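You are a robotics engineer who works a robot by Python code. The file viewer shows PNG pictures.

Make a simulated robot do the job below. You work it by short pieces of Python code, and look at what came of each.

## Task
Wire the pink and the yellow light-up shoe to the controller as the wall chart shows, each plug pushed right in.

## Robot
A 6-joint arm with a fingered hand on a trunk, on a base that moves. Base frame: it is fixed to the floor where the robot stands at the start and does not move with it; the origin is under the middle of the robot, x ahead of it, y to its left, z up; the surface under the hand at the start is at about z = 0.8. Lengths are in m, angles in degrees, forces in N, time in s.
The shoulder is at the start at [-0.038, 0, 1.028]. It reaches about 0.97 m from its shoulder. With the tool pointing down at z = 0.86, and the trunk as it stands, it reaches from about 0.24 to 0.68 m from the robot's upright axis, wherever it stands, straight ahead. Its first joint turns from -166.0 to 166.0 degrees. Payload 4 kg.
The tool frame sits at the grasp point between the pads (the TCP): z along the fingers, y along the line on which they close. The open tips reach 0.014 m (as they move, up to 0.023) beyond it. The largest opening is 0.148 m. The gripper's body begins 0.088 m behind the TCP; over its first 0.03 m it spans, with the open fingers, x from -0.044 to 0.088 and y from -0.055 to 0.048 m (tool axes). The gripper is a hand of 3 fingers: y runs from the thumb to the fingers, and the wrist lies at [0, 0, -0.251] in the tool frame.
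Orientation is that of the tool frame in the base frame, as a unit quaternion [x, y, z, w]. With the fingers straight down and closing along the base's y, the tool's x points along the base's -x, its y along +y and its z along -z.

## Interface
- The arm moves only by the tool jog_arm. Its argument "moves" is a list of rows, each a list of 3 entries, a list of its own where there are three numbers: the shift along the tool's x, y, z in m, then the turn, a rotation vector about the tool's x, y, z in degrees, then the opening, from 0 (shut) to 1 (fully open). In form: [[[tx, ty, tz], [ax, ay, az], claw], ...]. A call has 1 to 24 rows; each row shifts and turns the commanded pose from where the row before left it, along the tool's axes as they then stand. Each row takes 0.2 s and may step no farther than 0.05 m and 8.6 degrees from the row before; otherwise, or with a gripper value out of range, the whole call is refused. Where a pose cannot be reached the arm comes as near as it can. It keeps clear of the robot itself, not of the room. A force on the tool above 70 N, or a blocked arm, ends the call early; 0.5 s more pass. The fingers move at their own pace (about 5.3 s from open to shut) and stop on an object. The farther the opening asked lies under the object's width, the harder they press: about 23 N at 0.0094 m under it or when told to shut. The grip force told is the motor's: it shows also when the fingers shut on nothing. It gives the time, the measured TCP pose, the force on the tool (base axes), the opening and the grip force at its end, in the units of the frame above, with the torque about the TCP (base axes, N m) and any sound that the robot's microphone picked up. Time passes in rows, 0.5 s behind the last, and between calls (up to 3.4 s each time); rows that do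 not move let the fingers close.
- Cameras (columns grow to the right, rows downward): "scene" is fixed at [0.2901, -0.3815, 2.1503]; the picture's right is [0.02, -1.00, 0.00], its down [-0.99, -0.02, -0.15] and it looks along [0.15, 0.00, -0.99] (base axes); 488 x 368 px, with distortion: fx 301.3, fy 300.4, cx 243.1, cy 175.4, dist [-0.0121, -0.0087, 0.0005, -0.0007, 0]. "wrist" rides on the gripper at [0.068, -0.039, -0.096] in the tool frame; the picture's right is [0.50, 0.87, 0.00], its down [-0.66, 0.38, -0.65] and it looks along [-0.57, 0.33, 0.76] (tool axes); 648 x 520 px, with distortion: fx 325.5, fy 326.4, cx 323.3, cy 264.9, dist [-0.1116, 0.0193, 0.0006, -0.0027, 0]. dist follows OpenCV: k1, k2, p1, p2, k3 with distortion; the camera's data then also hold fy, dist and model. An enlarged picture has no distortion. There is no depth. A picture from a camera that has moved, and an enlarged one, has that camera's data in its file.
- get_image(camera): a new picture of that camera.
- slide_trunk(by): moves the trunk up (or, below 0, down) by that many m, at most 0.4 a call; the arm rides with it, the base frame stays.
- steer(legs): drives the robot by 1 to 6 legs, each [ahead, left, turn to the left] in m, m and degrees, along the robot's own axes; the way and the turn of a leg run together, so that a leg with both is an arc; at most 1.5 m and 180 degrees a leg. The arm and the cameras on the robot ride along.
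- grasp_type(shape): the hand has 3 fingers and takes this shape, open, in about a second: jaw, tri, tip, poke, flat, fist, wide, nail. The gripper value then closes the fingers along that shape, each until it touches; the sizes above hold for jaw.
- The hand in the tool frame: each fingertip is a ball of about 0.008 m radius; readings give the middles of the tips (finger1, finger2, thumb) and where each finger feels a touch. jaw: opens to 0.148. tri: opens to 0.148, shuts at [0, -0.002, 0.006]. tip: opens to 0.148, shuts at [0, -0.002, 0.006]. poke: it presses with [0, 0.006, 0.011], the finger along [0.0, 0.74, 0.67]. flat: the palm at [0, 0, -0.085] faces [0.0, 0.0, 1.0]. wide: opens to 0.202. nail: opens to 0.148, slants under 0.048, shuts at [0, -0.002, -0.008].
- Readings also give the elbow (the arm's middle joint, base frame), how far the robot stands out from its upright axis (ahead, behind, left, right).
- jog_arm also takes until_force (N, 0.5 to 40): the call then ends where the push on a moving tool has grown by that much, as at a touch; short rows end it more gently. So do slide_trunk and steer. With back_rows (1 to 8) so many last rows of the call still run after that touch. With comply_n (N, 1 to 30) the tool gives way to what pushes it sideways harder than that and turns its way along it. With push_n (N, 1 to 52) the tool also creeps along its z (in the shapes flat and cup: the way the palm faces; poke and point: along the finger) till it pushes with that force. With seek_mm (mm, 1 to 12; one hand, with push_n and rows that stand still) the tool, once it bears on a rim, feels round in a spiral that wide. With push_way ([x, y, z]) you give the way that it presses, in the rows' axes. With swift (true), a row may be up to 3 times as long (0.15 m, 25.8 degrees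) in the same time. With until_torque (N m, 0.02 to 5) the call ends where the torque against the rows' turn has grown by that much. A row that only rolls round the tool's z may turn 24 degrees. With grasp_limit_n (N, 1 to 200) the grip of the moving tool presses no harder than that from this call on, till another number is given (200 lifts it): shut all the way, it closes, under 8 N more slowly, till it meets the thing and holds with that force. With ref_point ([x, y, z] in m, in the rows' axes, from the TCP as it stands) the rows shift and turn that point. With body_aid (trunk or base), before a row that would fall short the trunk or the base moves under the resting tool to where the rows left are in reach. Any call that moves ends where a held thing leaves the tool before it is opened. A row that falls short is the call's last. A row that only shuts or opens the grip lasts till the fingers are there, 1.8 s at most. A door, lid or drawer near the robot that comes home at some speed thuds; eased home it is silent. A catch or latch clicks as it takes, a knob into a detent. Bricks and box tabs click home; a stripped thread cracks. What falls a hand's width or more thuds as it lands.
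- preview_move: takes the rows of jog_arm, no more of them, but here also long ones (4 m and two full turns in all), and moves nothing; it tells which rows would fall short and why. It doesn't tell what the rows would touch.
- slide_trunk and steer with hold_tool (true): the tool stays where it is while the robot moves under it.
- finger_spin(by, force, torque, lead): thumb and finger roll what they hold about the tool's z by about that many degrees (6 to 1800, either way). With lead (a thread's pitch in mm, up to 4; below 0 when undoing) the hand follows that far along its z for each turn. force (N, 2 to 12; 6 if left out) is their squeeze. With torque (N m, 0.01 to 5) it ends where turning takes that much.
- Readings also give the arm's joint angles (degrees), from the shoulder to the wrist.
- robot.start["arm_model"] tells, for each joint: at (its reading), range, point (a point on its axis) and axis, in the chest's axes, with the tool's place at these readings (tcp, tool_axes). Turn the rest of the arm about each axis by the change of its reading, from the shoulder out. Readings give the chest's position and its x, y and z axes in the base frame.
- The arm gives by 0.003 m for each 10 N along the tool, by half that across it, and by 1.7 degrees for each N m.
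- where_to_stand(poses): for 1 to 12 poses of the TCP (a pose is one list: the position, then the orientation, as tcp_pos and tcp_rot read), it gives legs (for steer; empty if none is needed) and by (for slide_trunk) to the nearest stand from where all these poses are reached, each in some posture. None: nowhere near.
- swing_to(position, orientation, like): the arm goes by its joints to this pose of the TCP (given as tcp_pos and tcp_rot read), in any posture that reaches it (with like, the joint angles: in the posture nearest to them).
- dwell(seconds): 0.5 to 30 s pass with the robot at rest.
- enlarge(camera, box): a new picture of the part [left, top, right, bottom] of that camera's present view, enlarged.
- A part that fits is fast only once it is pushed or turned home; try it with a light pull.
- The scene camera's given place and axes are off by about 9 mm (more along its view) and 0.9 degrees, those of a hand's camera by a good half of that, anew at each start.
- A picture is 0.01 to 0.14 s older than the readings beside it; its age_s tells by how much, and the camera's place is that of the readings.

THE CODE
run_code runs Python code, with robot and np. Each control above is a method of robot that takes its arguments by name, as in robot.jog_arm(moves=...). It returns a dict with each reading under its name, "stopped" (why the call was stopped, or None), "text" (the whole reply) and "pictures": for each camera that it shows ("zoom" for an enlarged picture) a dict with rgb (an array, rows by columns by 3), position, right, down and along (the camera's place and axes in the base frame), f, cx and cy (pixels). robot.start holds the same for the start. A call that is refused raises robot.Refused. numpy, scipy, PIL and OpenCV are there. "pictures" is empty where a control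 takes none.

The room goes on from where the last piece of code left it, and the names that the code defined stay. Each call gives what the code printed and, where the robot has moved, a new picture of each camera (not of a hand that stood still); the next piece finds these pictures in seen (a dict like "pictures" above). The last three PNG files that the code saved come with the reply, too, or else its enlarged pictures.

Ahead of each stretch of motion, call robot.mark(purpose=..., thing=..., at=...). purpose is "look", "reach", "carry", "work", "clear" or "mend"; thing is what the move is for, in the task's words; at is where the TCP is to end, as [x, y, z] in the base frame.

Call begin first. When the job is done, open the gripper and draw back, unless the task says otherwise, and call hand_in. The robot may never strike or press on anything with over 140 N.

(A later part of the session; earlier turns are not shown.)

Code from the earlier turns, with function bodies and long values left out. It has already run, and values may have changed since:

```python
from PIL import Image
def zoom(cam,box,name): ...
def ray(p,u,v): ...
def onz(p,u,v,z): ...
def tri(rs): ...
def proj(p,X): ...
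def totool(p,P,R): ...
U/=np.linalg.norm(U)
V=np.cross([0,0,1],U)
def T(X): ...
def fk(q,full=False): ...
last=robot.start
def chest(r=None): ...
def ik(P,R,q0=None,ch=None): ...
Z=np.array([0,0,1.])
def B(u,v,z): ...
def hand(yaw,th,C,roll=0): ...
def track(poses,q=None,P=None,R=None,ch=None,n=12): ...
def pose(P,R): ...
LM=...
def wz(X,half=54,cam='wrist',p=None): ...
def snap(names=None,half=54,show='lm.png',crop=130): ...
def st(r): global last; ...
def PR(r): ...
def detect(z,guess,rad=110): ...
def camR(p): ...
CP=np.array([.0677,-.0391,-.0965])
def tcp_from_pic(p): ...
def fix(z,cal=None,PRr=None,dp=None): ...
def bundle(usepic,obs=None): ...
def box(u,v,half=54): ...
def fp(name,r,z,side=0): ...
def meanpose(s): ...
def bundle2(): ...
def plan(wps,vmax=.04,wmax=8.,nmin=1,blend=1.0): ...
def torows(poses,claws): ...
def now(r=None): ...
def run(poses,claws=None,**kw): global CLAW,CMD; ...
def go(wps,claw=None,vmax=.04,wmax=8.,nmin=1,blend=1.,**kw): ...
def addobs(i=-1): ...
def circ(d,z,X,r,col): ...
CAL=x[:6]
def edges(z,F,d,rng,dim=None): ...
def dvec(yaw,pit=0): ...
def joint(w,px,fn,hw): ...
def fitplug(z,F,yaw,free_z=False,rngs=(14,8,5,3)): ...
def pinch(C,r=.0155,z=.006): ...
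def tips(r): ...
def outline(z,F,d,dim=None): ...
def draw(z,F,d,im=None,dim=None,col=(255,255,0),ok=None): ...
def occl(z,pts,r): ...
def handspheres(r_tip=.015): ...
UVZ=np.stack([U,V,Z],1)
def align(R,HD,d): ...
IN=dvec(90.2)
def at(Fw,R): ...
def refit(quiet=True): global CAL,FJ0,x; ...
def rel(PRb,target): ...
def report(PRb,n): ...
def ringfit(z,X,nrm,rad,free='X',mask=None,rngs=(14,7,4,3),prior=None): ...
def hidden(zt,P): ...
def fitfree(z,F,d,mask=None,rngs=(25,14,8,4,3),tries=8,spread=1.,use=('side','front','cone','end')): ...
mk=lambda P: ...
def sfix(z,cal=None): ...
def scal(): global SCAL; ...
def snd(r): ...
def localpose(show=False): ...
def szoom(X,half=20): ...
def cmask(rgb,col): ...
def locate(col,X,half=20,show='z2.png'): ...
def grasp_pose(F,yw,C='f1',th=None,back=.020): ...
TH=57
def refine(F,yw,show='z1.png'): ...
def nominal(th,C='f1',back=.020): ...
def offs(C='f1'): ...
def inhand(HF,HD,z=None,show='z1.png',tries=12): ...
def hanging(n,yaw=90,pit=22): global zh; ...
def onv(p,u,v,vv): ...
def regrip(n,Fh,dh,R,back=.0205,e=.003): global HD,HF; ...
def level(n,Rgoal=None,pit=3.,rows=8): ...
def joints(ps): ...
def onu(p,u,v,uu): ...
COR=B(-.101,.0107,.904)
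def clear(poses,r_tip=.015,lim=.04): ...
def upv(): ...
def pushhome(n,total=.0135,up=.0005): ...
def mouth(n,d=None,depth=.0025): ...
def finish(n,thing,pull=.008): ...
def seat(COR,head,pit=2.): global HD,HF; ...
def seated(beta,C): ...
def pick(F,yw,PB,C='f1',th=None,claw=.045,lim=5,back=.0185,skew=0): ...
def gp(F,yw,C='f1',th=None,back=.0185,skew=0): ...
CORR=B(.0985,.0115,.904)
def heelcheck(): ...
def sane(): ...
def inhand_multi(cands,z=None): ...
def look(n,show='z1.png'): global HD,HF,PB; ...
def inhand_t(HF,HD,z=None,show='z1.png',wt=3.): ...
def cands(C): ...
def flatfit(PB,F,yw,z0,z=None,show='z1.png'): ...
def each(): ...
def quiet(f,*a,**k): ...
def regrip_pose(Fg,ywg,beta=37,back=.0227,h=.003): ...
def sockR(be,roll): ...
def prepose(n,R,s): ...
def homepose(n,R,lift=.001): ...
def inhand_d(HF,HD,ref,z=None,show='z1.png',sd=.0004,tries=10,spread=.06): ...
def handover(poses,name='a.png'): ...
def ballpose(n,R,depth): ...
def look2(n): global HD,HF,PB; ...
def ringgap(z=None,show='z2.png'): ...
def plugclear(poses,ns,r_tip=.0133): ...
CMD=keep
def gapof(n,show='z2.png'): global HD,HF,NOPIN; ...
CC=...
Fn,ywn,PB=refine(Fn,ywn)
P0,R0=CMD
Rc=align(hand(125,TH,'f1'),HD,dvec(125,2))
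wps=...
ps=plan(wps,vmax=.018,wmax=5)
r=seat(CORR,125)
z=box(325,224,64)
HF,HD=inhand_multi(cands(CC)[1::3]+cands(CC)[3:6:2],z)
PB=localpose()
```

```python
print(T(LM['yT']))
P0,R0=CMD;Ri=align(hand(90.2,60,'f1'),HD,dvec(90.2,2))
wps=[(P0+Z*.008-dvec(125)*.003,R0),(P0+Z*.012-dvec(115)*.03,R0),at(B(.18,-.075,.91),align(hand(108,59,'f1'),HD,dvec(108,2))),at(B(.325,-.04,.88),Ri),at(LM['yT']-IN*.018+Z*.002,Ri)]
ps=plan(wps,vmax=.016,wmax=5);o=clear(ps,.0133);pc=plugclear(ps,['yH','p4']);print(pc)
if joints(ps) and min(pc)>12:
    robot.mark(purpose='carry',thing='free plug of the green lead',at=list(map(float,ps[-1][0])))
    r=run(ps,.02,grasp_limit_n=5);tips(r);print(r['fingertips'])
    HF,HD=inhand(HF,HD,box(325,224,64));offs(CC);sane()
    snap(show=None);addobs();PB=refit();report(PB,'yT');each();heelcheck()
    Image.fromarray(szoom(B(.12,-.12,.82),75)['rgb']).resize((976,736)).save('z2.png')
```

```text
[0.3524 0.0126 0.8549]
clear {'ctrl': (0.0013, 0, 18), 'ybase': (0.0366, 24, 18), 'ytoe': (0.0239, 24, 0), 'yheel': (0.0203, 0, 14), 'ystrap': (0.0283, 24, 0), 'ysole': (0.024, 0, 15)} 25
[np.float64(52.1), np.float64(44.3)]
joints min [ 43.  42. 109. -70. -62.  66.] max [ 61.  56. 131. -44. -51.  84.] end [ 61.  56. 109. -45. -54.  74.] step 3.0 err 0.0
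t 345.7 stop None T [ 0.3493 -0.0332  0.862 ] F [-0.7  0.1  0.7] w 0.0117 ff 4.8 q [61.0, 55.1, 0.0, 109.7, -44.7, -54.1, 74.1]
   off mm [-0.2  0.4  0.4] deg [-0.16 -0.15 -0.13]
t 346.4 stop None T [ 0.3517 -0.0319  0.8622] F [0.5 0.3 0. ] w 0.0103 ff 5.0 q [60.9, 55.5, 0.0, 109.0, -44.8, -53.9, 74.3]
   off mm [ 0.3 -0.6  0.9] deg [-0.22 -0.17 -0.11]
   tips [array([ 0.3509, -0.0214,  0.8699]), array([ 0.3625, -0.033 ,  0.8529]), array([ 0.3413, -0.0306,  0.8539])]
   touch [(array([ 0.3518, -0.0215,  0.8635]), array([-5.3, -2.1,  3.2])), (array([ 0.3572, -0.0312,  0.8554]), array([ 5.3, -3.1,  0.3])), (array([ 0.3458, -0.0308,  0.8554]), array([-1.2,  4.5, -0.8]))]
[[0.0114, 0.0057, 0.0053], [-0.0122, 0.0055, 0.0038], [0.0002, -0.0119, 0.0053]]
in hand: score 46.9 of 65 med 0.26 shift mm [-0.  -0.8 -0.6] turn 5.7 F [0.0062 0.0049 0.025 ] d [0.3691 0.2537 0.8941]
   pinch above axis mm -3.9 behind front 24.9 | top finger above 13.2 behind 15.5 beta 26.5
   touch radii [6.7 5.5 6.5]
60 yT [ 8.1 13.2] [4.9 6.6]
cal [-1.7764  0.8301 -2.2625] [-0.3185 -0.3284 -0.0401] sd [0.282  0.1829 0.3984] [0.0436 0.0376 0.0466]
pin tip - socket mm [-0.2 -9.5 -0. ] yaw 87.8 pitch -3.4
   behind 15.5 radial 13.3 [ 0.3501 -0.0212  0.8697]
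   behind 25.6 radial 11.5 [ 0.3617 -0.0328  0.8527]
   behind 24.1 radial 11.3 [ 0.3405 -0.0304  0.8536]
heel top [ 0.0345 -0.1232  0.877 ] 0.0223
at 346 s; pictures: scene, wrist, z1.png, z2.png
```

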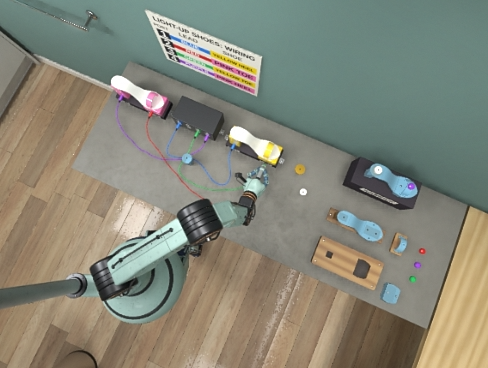

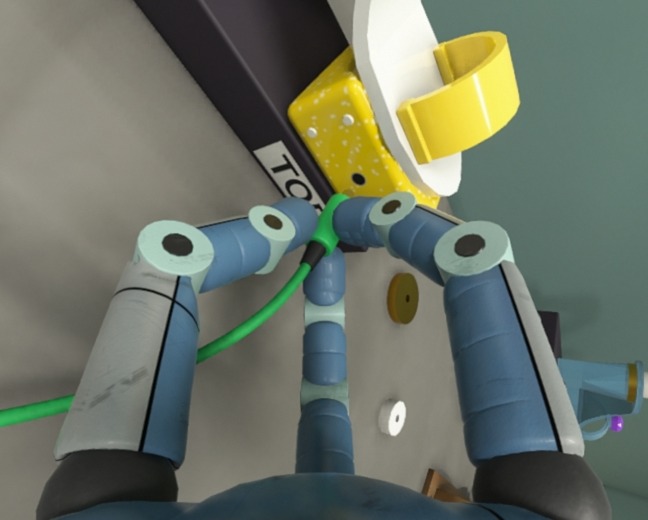

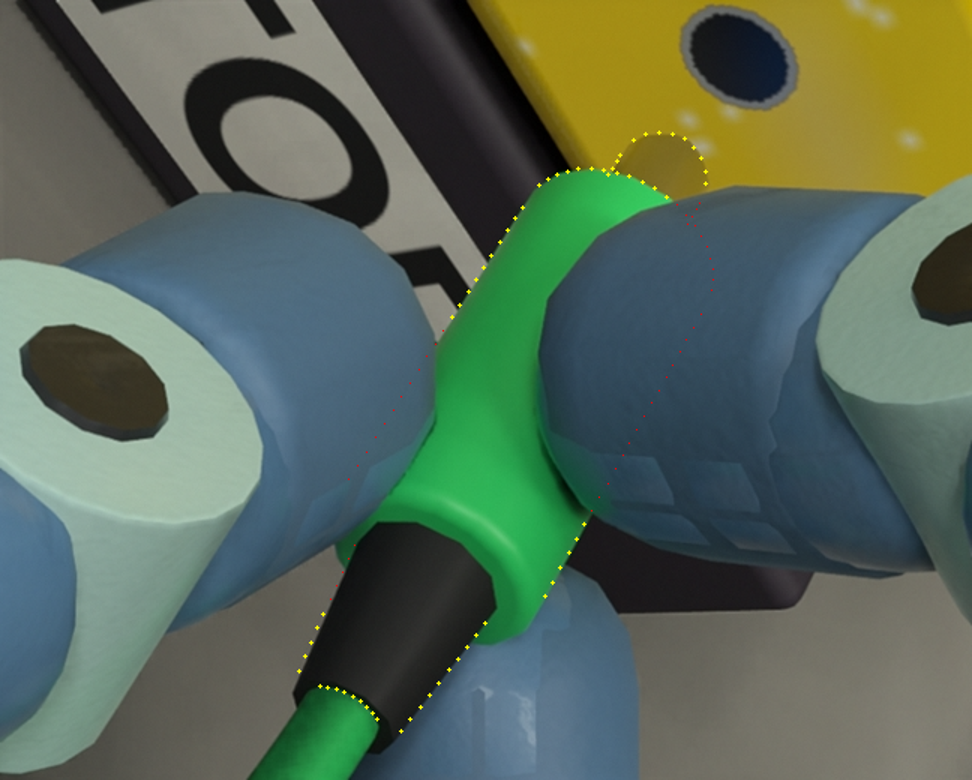

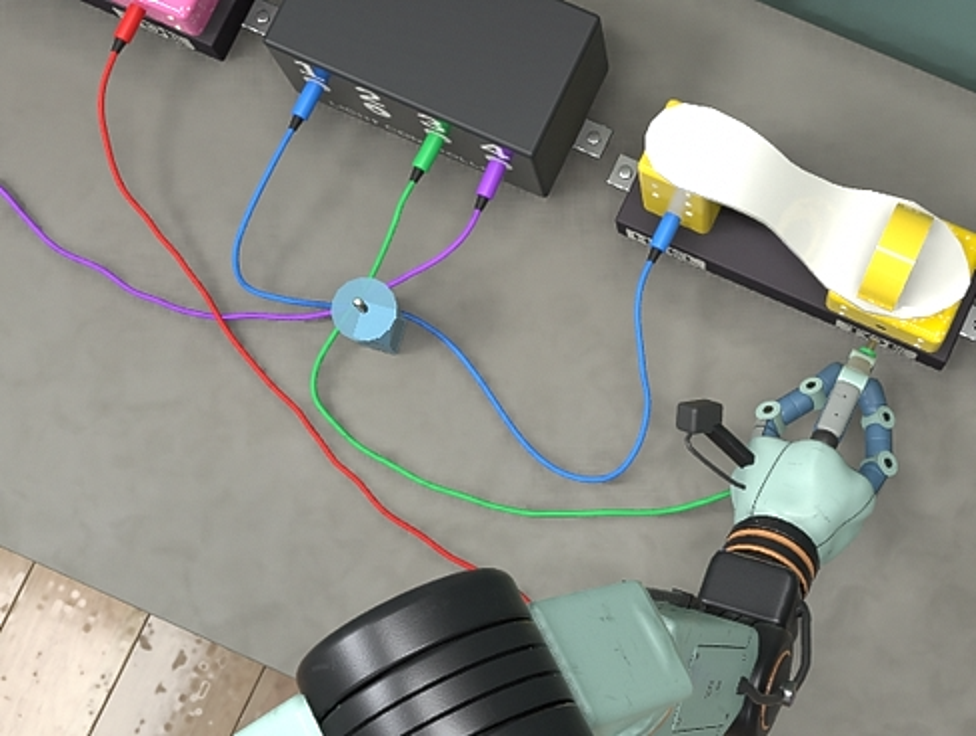

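```python
robot.mark(purpose='work',thing='green plug into the yellow toe socket',at=list(map(float,CMD[0]+IN*.019)))
view=HF-(CP+CAL[:3]);view/=np.linalg.norm(view);REF=HF-HD*.02-view*.0007;NOPIN=False;HF,HD=inhand_d(HF,HD,REF,tries=4,spread=.02,show=None)
def mouth2(n,Ri,depth=.003):
    P0_,R0_=rel(PB,ballpose(n,Ri,depth))
    ps=plan([(P0_-IN*.0065,R0_)],vmax=.004,wmax=3)+[(P0_-IN*s,R0_) for s in(.004,.002,.0008,0)]
    r=run(ps,until_force=4);tips(r);look2(n)
def look2(n):
    global HF,HD,PB
    f,d=inhand_d(HF,HD,REF,tries=5,spread=.025)
    if d@HD>.95:HF,HD=f,d
    else:print('fit rejected')
    offs(CC);PB=localpose();report(PB,n);print('   ball',((PB[0]+PB[1]@(HF+HD*.0075)-LM[n])@UVZ*1000).round(1));clear([PB],.0135)
if sane():mouth2('yT',align(PB[1],HD,dvec(90.2,-1)))
```

```text
fit: score 54.2 of 65 med 0.26 depth off 0.1 F [0.0065 0.0048 0.0246] d [0.365  0.2548 0.8955]
   touch radii [6.3 6.  6.3]
t 348.2 stop None T [ 0.3543 -0.0193  0.8596] F [-0.1 -1.7 -0.1] w 0.0104 ff 5.7 q [61.6, 58.1, 0.0, 105.4, -48.0, -56.6, 75.4]
   off mm [0.1 0.1 0.8] deg [-0.08  0.01 -0.06]
   tips [array([ 0.3515, -0.009 ,  0.868 ]), array([ 0.3644, -0.0189,  0.8508]), array([ 0.3431, -0.0175,  0.852 ])]
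   touch [(array([ 0.3521, -0.0087,  0.862 ]), array([-4.9, -2.1,  3. ])), (array([ 0.3583, -0.0178,  0.853 ]), array([ 5.2, -4. ,  0.2])), (array([ 0.3482, -0.017 ,  0.8532]), array([-1.5,  5.1, -0.3]))]
fit: score 48.5 of 60 med 0.25 depth off -0.0 F [0.0062 0.0044 0.0245] d [0.3595 0.2433 0.9008]
   pinch above axis mm -4.3 behind front 24.2 | top finger above 12.6 behind 15.4 beta 25.7
no landmark
pin tip - socket mm [ 0.4  3.2 -0.3] yaw 90.7 pitch -1.5
   ball [ 0.4  1.  -0.2]
clear {'ybase': (0.0236, 0, 9), 'ytoe': (0.0116, 0, 0), 'ystrap': (0.016, 0, 0)} 1
at 348 s; pictures: scene, wrist, z1.png
```

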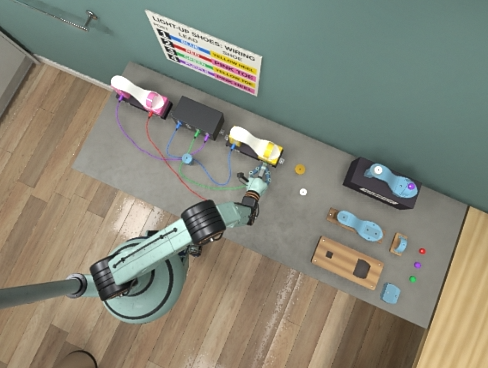

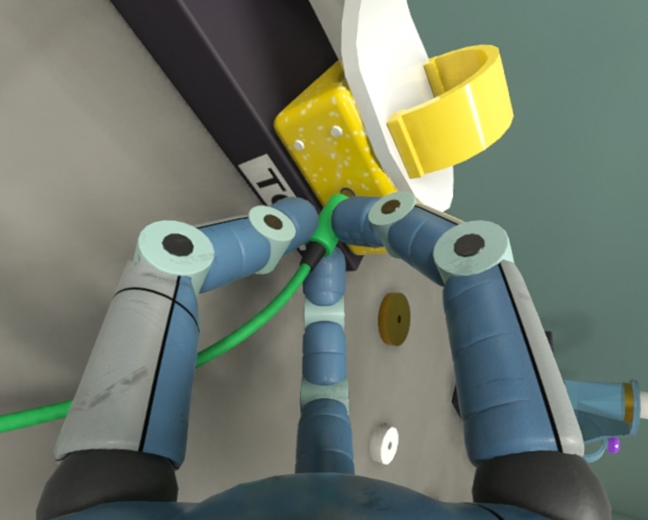

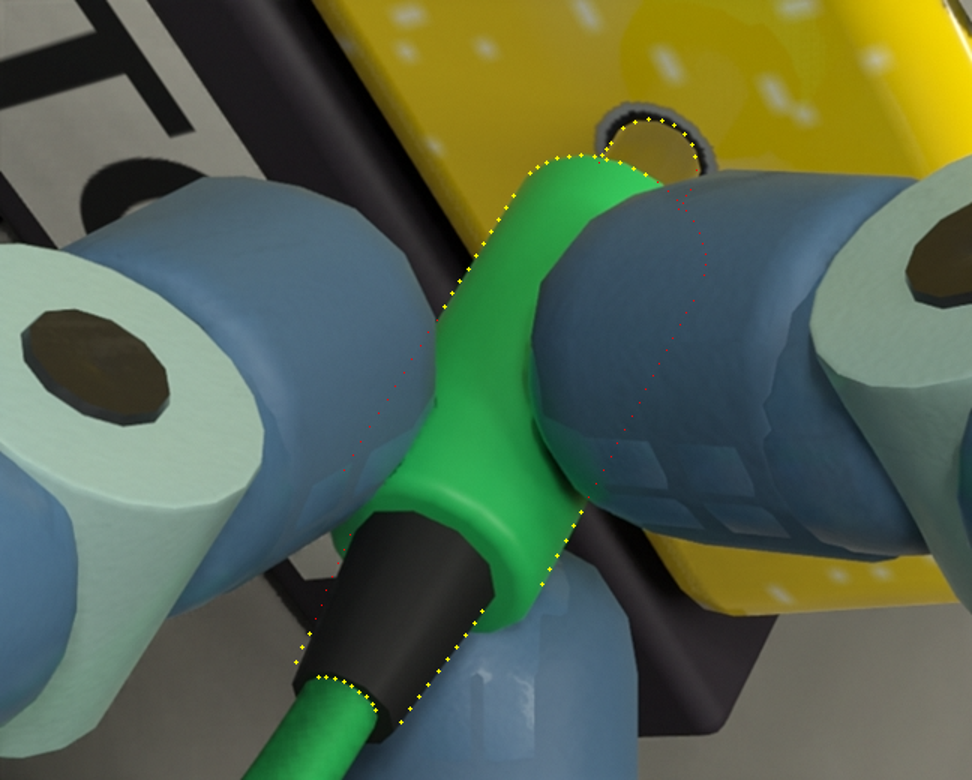

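```python
P0,R0=CMD;k=8;NOPIN=True
r=run([(P0,R0)]+[(P0+(IN*.013+upv()*.0002)*(i+1)/k,R0) for i in range(k)],0.0,grasp_limit_n=11,until_force=18);snd(r);tips(r);look2('yT')
```

```text
t 350.5 stop None T [ 0.3544 -0.0105  0.8586] F [ -0.3 -10.7   2. ] w 0.0122 ff 10.7 q [60.9, 58.5, 0.0, 103.7, -47.9, -55.5, 76.4]
   off mm [ 1.1 -4.2 -0. ] deg [-0.07 -0.   -0.06]
   >> heard: snap
   tips [array([ 0.3544, -0.0021,  0.8666]), array([ 0.3645, -0.009 ,  0.8488]), array([ 0.3445, -0.0095,  0.8511])]
   touch [(array([0.3536, 0.0009, 0.861 ]), array([-2.8, -2.3,  5.3])), (array([ 0.3587, -0.0094,  0.8528]), array([ 5.9, -3.2, -1.9])), (array([ 0.3475, -0.0086,  0.852 ]), array([-0.5,  3.2,  0.2]))]
fit: score 42.5 of 48 med 0.23 depth off -0.0 F [0.0053 0.0037 0.0239] d [0.3731 0.2432 0.8953]
   pinch above axis mm -4.1 behind front 23.0 | top finger above 12.6 behind 16.1 beta 26.4
no landmark
pin tip - socket mm [ 1.2 10.9 -1.5] yaw 91.1 pitch -0.8
   ball [ 1.2  8.7 -1.4]
clear {'ybase': (0.0156, 0, 9), 'ytoe': (0.0029, 0, 0), 'table': (0.0393, 0, 12), 'ystrap': (0.0073, 0, 0)} 1
at 351 s; pictures: scene, wrist, z1.png
```

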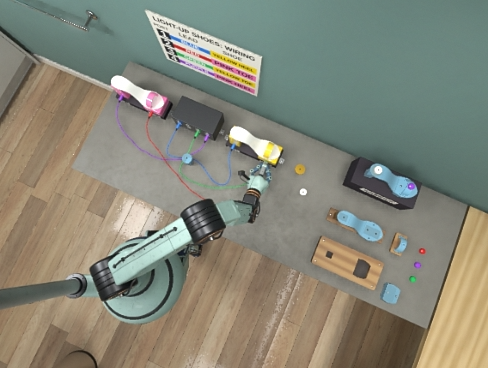

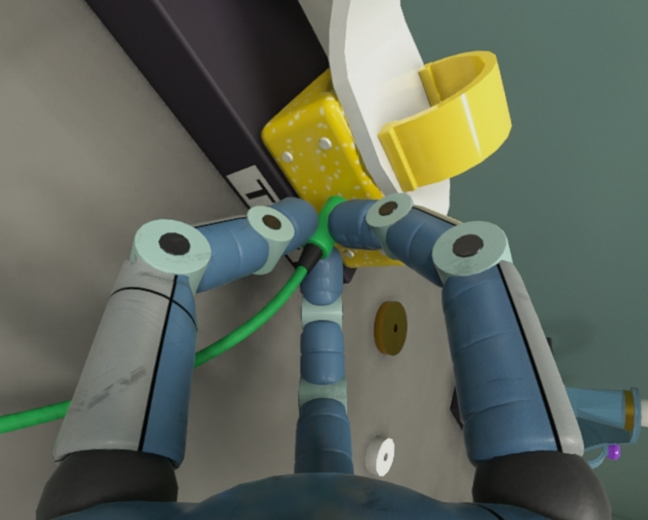

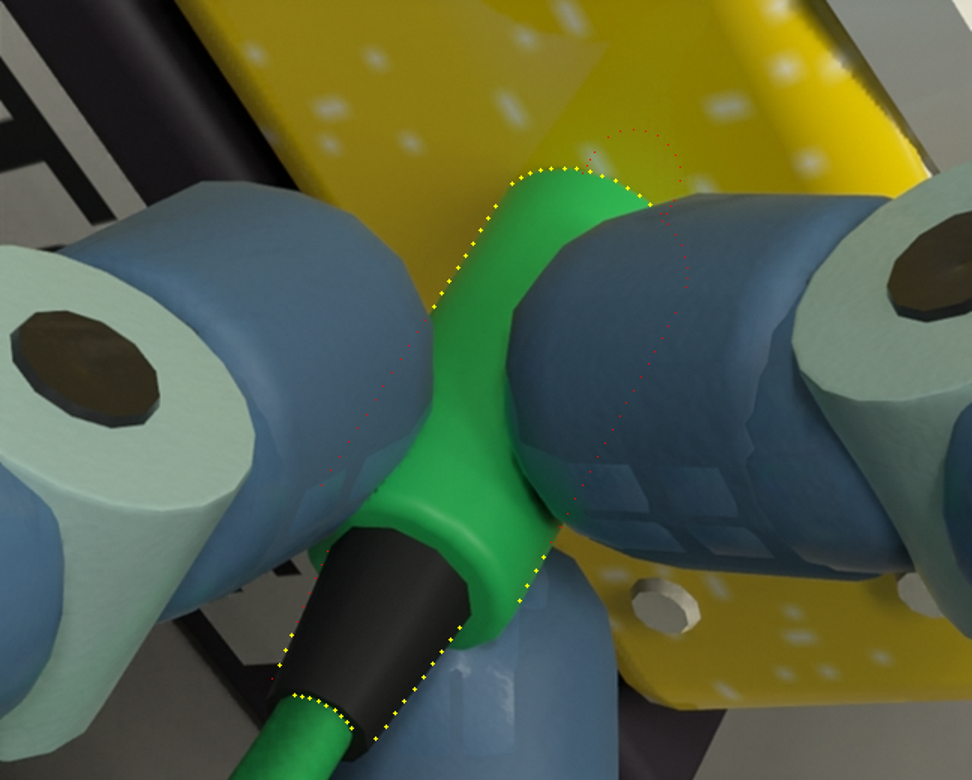

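```python
P0,R0=CMD
r=run([(P0-IN*s*.0085+upv()*.0008*s,R0) for s in(.4,.8,1,1)],grasp_limit_n=6);snd(r);tips(r);look2('yT')
dep=(PB[0]+PB[1]@(HF+HD*.0097)-LM['yT'])@IN
if dep>.0085:
    robot.mark(purpose='clear',thing='green plug in the yellow toe socket',at=list(map(float,CMD[0]-IN*.012+upv()*.022)))
    run([(CMD[0],CMD[1]),(CMD[0]-IN*.001,CMD[1])],.125)
    r=go([(CMD[0]-IN*.010+upv()*.024,CMD[1])],vmax=.012);snd(r);Image.fromarray(box(310,215,60)['rgb']).save('z3.png')
Fn,ywn=locate('red',B(.32,-.28,.806));print(T(Fn),ywn)
```

```text
t 351.8 stop None T [ 0.354  -0.0125  0.8597] F [-1.7  3.7 -0.9] w 0.011 ff 6.0 q [61.1, 58.3, 0.0, 104.4, -47.8, -56.1, 75.8]
   off mm [ 0.2  2.5 -0.3] deg [ 0.11 -0.05  0.03]
   tips [array([ 0.353 , -0.0021,  0.8673]), array([ 0.3649, -0.0096,  0.8499]), array([ 0.3431, -0.0102,  0.8507])]
   touch [(array([ 0.3524, -0.0033,  0.8603]), array([-5.5, -3.9,  2.2])), (array([ 0.3591, -0.0104,  0.8534]), array([ 5.3, -3.6, -2.1])), (array([ 0.3474, -0.0094,  0.8532]), array([ 0. ,  5. , -0.6]))]
fit: score 42.6 of 53 med 0.42 depth off 0.1 F [0.0064 0.0045 0.025 ] d [0.3511 0.2459 0.9035]
   pinch above axis mm -5.5 behind front 23.2 | top finger above 11.7 behind 16.0 beta 25.3
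no landmark
pin tip - socket mm [ 0.3 10.6 -0.2] yaw 90.4 pitch -1.7
   ball [ 0.4  8.4 -0.1]
clear {'ybase': (0.0175, 0, 9), 'ytoe': (0.0048, 0, 0), 'table': (0.0398, 0, 21), 'ystrap': (0.0092, 0, 0)} 1
t 353.9 stop None T [ 0.3533 -0.0151  0.859 ] F [-0.4 -0.7  0.1] w 0.0183 ff 0.1 q [61.3, 58.2, 0.0, 104.9, -47.9, -56.3, 75.6]
   off mm [ 0.3 -0.3 -1. ] deg [-0.03 -0.07 -0.13]
t 355.1 stop None T [ 0.3513 -0.0252  0.8834] F [ 0.1  0.7 -0.2] w 0.019 ff 0.1 q [62.1, 54.3, 0.0, 108.4, -49.0, -56.2, 76.2]
   off mm [-1.   0.9 -0.4] deg [-0.   -0.06 -0.1 ]
Traceback (most recent call last):
  File "code141", line 8, in <module>
    Fn,ywn=locate('red',B(.32,-.28,.806));print(T(Fn),ywn)
           ~~~~~~^^^^^^^^^^^^^^^^^^^^^^^^
  File "code49", line 9, in locate
    n,lab,stats,cen=cv2.connectedComponentsWithStats(m);i=1+stats[1:,4].argmax();ys,xs=np.nonzero(lab==i);Pn=np.array([onz(z,a_,b_,.806) for a_,b_ in zip(xs,ys)]);c_=Pn.mean(0);d=np.linalg.eigh(np.cov(Pn.T))[1][:,2]
                                                            ~~~~~~~~~~~~~~~~~~^^
ValueError: attempt to get argmax of an empty sequence
at 355 s; pictures: scene, wrist, z1.png, z3.png
```

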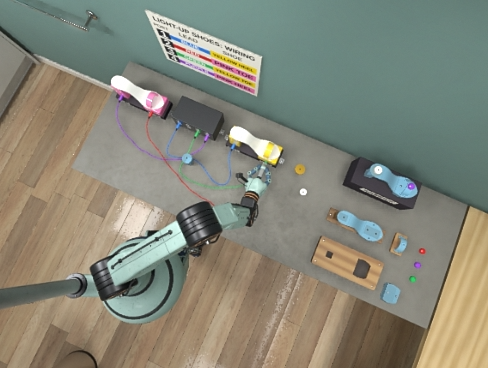

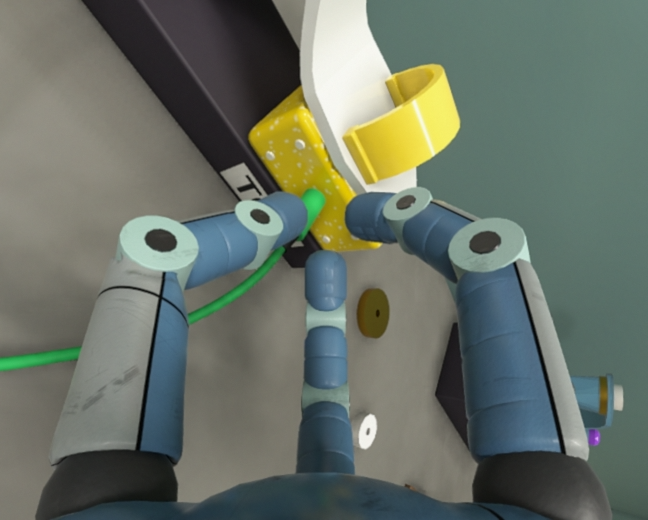

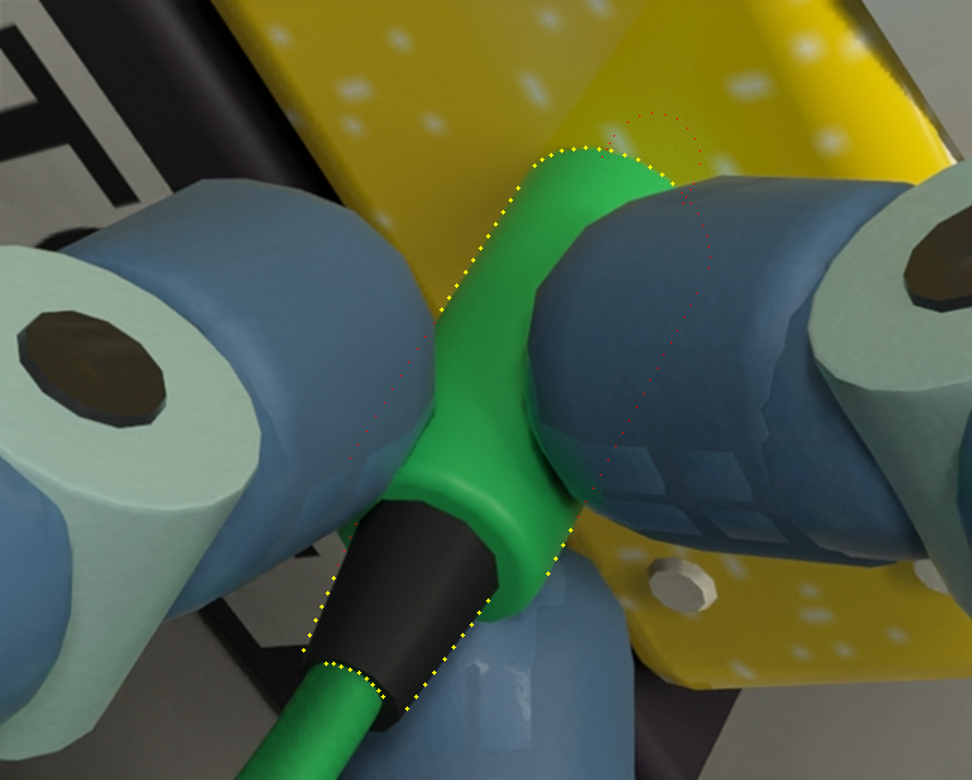

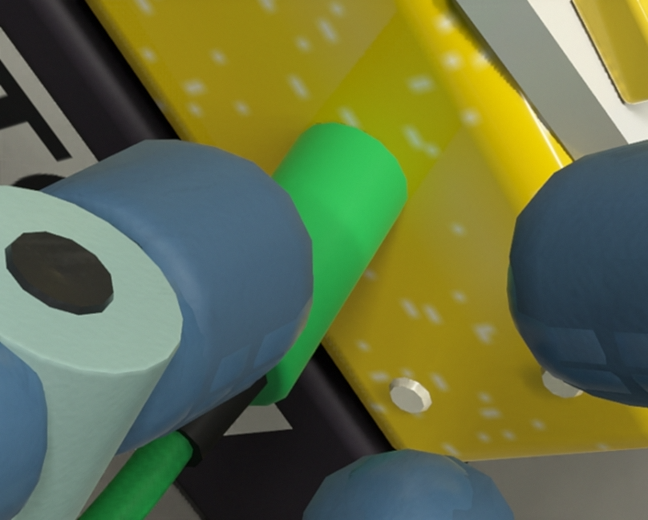

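```python
zs=szoom(B(.12,-.12,.82),75);a_=onz(zs,665/2-.25,713.5/2-.25,.806);b_=onz(zs,623/2-.25,682/2-.25,.806);d_=a_-b_
Fn=a_;ywn=np.degrees(np.arctan2(d_@V,d_@U));print(T(Fn),ywn,np.linalg.norm(d_))
Pg,Rg=gp(Fn,ywn,'f1')
wps=[(CMD[0]-IN*.03+Z*.03,CMD[1]),(B(.335,-.16,.93),hand(40,55,'f1')),(Pg+.06*Z,hand(ywn+4,TH,'f1')),(Pg+.013*Z,Rg)]
ps=plan(wps,vmax=.03,wmax=7.5);clear(ps,.0195);print(joints(ps),plugclear(ps,['yT'],.019))
print(robot.preview_move(moves=torows(ps,[.155]*len(ps)))['text'][:600])
```

```text
[ 0.3233 -0.2816  0.806 ] -12.384391306423684 0.03570854178187613
clear {'ytoe': (0.0241, 0, 0), 'table': (0.0099, 19, 12), 'ystrap': (0.0239, 0, 0)} 20
joints min [ 28.  36. 109. -49. -57.  60.] max [ 64.  54. 137.  97. -51.  76.] end [ 28.  53. 123.  97. -54.  61.] step 12.0 err 0.0
True [np.float64(15.9)]
every row is in reach
fingertips at the last pose, as now bent (base frame): [[0.3, -0.337, 0.842], [0.297, -0.317, 0.82], [0.321, -0.334, 0.82]]
at 355 s; pictures: scene, wrist, 1165_zoom.png
```

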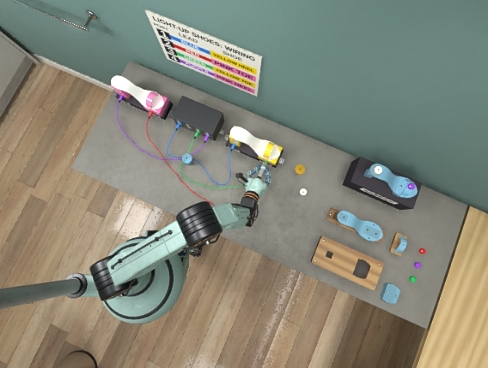

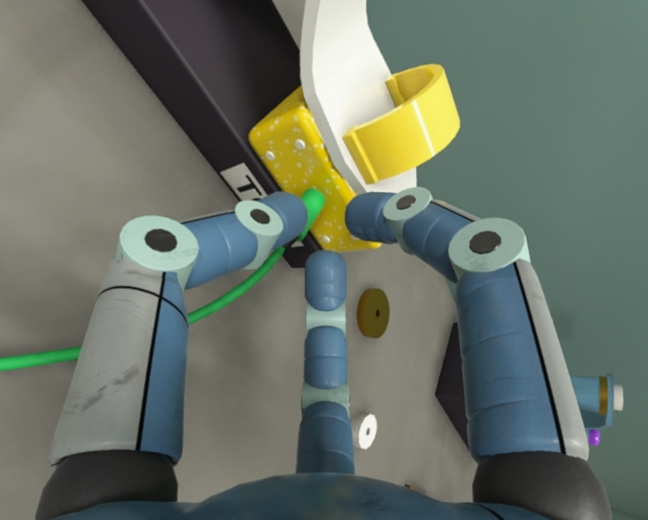

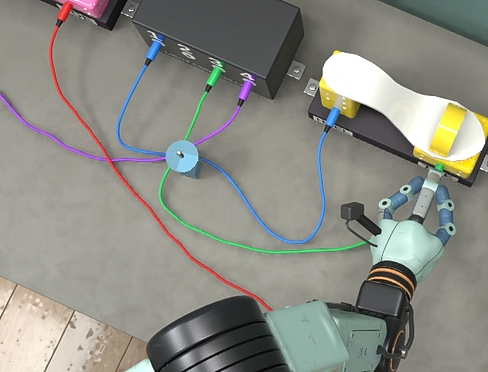

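```python
robot.mark(purpose='reach',thing='free plug of the red lead',at=list(map(float,Pg)))
NOPIN=False
r=run(ps,.155);print(r['fingertips'])
Fn,ywn,PB=refine(Fn,ywn)
```

```text
t 359.6 stop None T [ 0.3037 -0.2787  0.8311] F [ 0.6  0.2 -0.1] w 0.0234 ff 0.0 q [27.3, 53.5, 0.0, 123.4, 97.1, -54.4, 62.0]
   off mm [-0.  -1.7  0.4] deg [-0.17 -0.27  0.05]
[[0.017, 0.0109, 0.0052], [-0.0175, 0.01, 0.0059], [0.0005, -0.0189, 0.0061]]
refined [  0.3267  -0.2873   0.8053 -15.559 ] score 48.9 of 61
at 360 s; pictures: scene, wrist, z1.png
```

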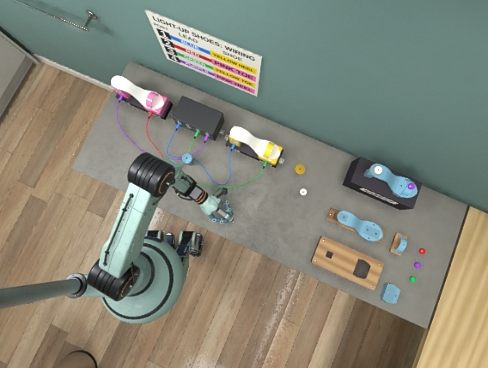

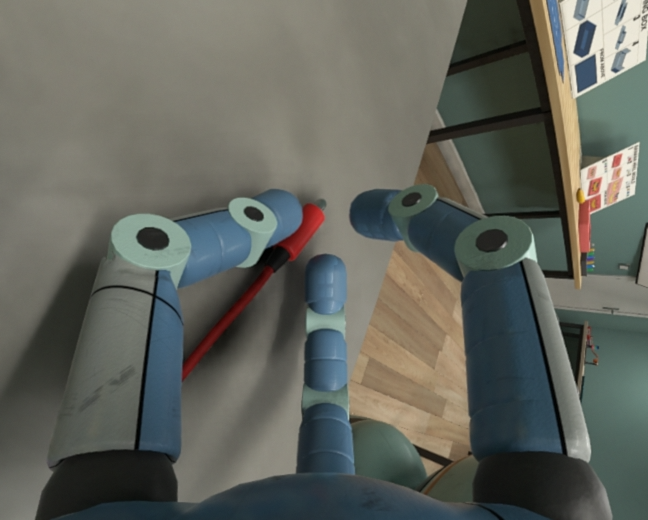

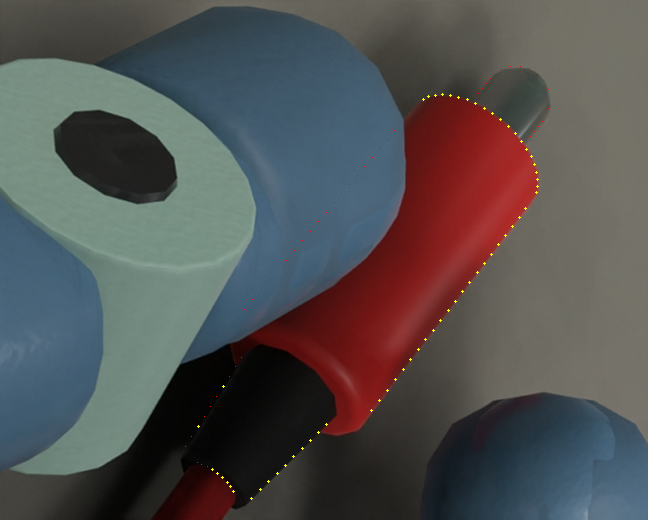

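```python
def pick2(F,yw,PB,C='f1',claw=.045,lim=5,back=.0175):
    Pg,R=rel(PB,gp(F,yw,C,None,back,0));h0=CMD[0][2]-Pg[2]
    r=run([(Pg+h*Z,R) for h in [h0*.85,h0*.6,h0*.35]+list(np.arange(.002,-.0051,-.0015))],[.155]*2+[.125]*6,until_force=3)
    dn=list(map(float,CMD[1].T@-Z));P0,R0=CMD
    r=run([(P0,R0)]*2+[(P0-.0005*Z,R0)]+[(P0-.001*Z,R0)]*3,[.125]*2+[claw]*4,push_n=4,push_way=dn,grasp_limit_n=lim);tips(r);print(r['fingertips'])
    P,R_=now();return R_.T@(F-P),R_.T@dvec(yw)
HF,HD=pick2(Fn,ywn,PB)
z=box(320,228,64);HF,HD=inhand(HF,HD,z);offs(CC);sane();print(last['touch'])
```

```text
t 361.6 stop stopped in row 7: the force on the tool changed by as much as was asked; the commanded pose now lies on the row's line, as far along as the tool got T [ 0.3072 -0.281   0.8183] F [-0.6 -0.1  2.7] w 0.0166 ff 3.0 q [28.4, 55.3, 0.0, 120.8, 99.9, -53.7, 61.0]
   off mm [-1.3 -0.1  5.2] deg [-0.01  0.07 -0.12]
t 363.7 stop None T [ 0.309  -0.2821  0.8166] F [-1.   1.1  4.3] w 0.0124 ff 4.9 q [28.5, 55.5, 0.0, 120.8, 99.6, -53.7, 61.4]
   off mm [ 1.8 -0.8 -0.6] deg [ 0.11 -0.11  0.09]
   tips [array([ 0.3161, -0.2831,  0.8219]), array([ 0.3074, -0.2921,  0.8111]), array([ 0.3118, -0.2708,  0.808 ])]
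   touch [None, (array([ 0.3088, -0.2879,  0.8084]), array([ 0.3, -4.9,  1.7])), (array([ 0.3128, -0.2766,  0.8046]), array([-3.9,  3.9,  3.9]))]
[[0.0076, 0.004, 0.0031], [-0.0085, 0.0074, 0.0041], [-0.0007, -0.0131, 0.0046]]
in hand: score 31.3 of 62 med 0.25 shift mm [-0.  -0.1  1.1] turn 1.1 F [0.0006 0.0008 0.0228] d [0.4883 0.2592 0.8333]
   pinch above axis mm 4.9 behind front 18.9 | top finger above 17.3 behind 12.2 beta 33.5
   touch radii [6.7 6.4]
[None, [-0.0082, 0.0025, 0.0058], [-0.0046, -0.0092, 0.0085]]
at 364 s; pictures: scene, wrist, z1.png
```

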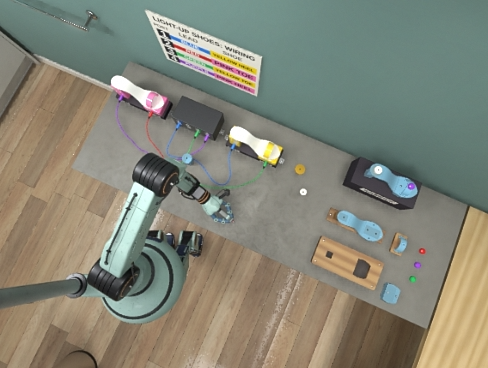

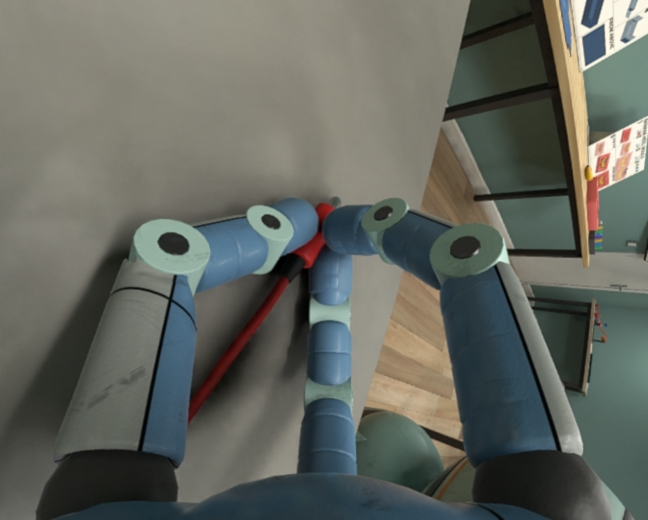

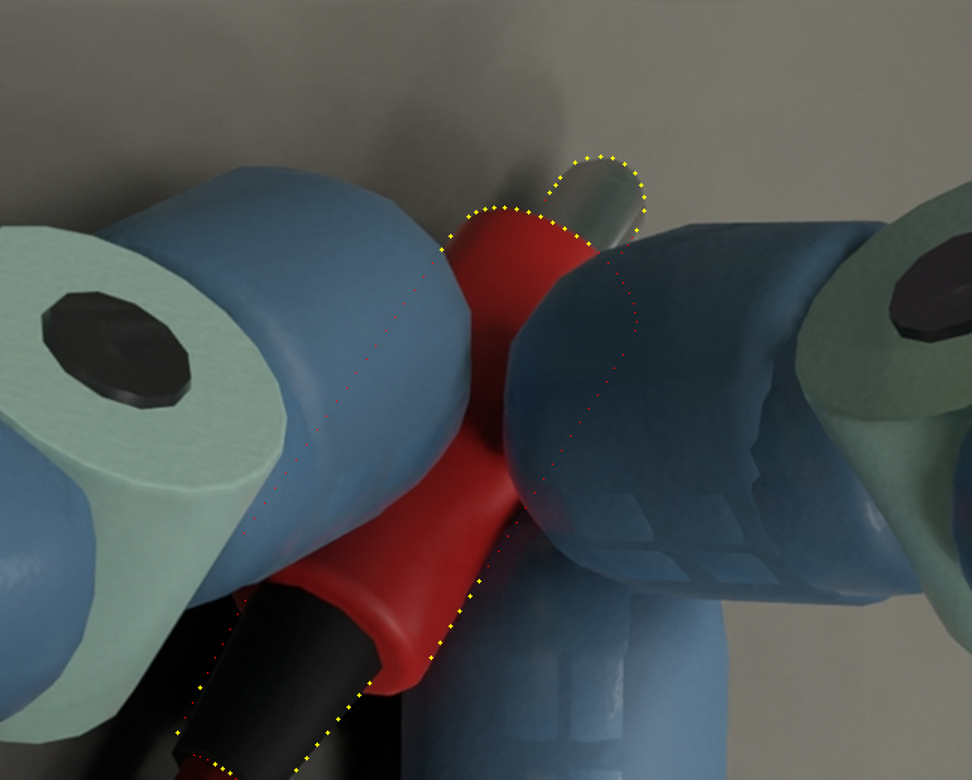

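```python
P0,R0=CMD
robot.mark(purpose='carry',thing='free plug of the red lead',at=list(map(float,COR+Z*.03)))
r=go([(P0+Z*.018,R0)],vmax=.007);tips(r);print(r['fingertips'])
z=box(320,228,64);HF,HD=inhand(HF,HD,z);offs(CC);sane()
```

```text
t 365.1 stop None T [ 0.3083 -0.2815  0.8342] F [-0.5  1.   0.7] w 0.0111 ff 2.9 q [28.8, 52.8, 0.0, 122.3, 100.3, -53.8, 59.8]
   off mm [ 0.1  0.2 -0.7] deg [-0.13  0.11 -0.02]
   tips [array([ 0.3172, -0.2835,  0.8395]), array([ 0.308 , -0.2927,  0.8265]), array([ 0.3138, -0.2708,  0.8245])]
   touch [None, (array([ 0.3092, -0.2864,  0.8235]), array([ 0.7, -6.9,  1.2])), (array([ 0.3114, -0.2766,  0.8227]), array([-4.8,  4.5,  0.3]))]
[[0.0082, 0.0047, 0.0039], [-0.0099, 0.0073, 0.0057], [-0.0002, -0.0133, 0.0066]]
in hand: score 38.8 of 67 med 0.29 shift mm [-1.  -1.1  1.2] turn 1.0 F [-0.0006  0.      0.024 ] d [0.4787 0.2729 0.8345]
   pinch above axis mm 5.4 behind front 17.9 | top finger above 19.4 behind 11.3 beta 33.4
   touch radii [5.7 6.1]
at 365 s; pictures: scene, wrist, z1.png
```

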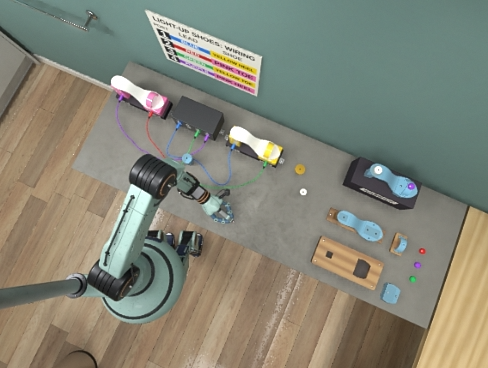

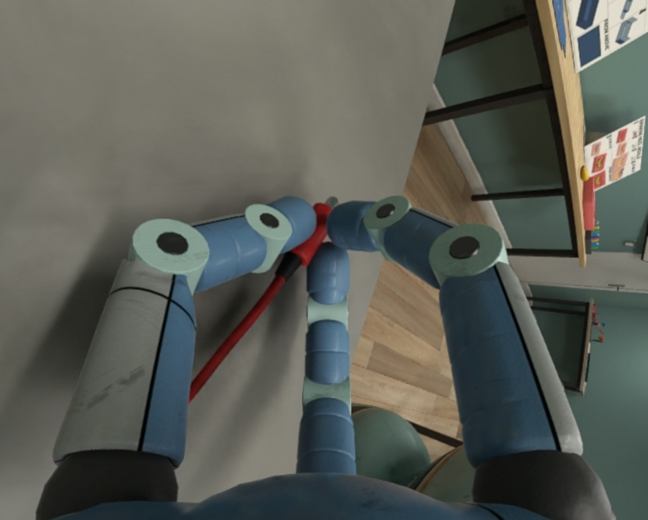

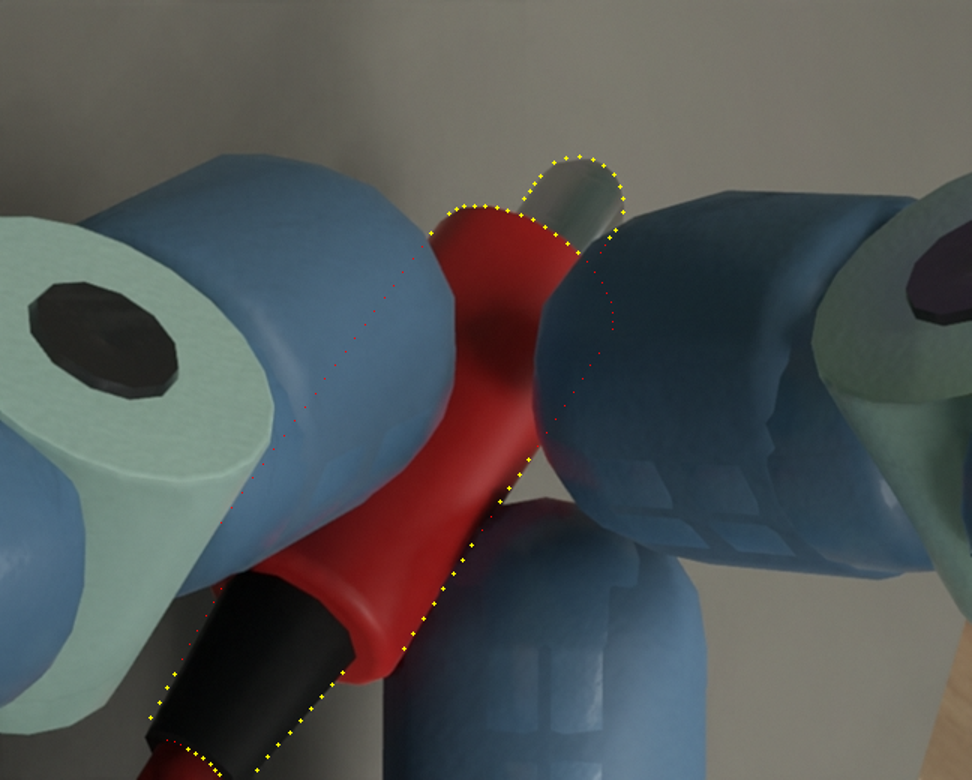

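```python
Rc=align(hand(47,TH,'f1'),HD,dvec(47,2))
wps=[(B(.275,-.275,.90),hand(-8,TH,'f1')),(B(.11,-.245,1.0),hand(20,TH,'f1')),(B(-.06,-.19,1.0),hand(38,TH,'f1')),(B(-.13,-.07,.97),hand(45,TH,'f1')),at(COR+dvec(47)*.014+Z*.036,Rc),at(COR+dvec(47)*.018+Z*.02,Rc)]
ps=plan(wps,vmax=.022,wmax=5,blend=1.3);o=clear(ps,.0133);print(plugclear(ps,['p1','pT']))
if joints(ps) and o['screw'][0]>.03:
    r=run(ps);snd(r);tips(r);print(r['fingertips'])
    z=box(320,228,64);HF,HD=inhand(HF,HD,z);offs(CC);sane();PB=localpose();print(T(PB[0]+PB[1]@HF),(PB[1]@HD)@UVZ);heelcheck()
    Image.fromarray(szoom(B(-.02,-.12,.82),65)['rgb']).resize((976,736)).save('z2.png')
```

```text
clear {'ctrl': (0.0157, 35, 9), 'ptoe': (0.0349, 35, 22), 'table': (0.0199, 0, 12), 'pstrap': (0.0321, 35, 24)} 36
[np.float64(62.6), np.float64(76.0)]
joints min [-22.  22.  92.  98. -64.  21.] max [ 28.  52. 140. 109. -54.  60.] end [-11.  49.  92.  98. -59.  21.] step 3.0 err 0.0
t 370.4 stop None T [-0.0715 -0.1638  0.9927] F [ 0.3 -0.1 -0.4] w 0.0115 ff 2.4 q [-21.6, 30.6, 0.0, 120.6, 108.1, -64.1, 34.0]
   off mm [ 0.1  2.8 -1.6] deg [-0.12 -0.17  0.04]
t 373.1 stop None T [-0.1034  0.0102  0.9336] F [0.  0.  0.2] w 0.0115 ff 2.6 q [-11.5, 49.4, 0.0, 91.7, 98.7, -58.6, 20.5]
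   off mm [-1.1  0.7 -3.7] deg [-0.37 -0.14 -0.13]
   tips [array([-0.0983,  0.0161,  0.9392]), array([-0.0946,  0.0038,  0.9264]), array([-0.1108,  0.0193,  0.9239])]
   touch [None, (array([-0.0982,  0.0077,  0.924 ]), array([ 1. , -5.5,  1.6])), (array([-0.1071,  0.0144,  0.9225]), array([-4.5,  4.4, -0.1]))]
[[0.0082, 0.0047, 0.0039], [-0.0097, 0.0071, 0.0052], [-0.0002, -0.0133, 0.0066]]
in hand: score 40.4 of 68 med 0.21 shift mm [0.2 0.1 0.1] turn 4.3 F [0.0009 0.0001 0.0233] d [0.5432 0.268  0.7957]
   pinch above axis mm 5.3 behind front 17.9 | top finger above 18.6 behind 10.2 beta 37.2
   touch radii [6.7 6.4]
no landmark
[-0.0903  0.025   0.9217] [0.6529 0.7512 0.0976]
heel top [ 0.0346 -0.1234  0.877 ] 0.0224
at 373 s; pictures: scene, wrist, z1.png, z2.png
```

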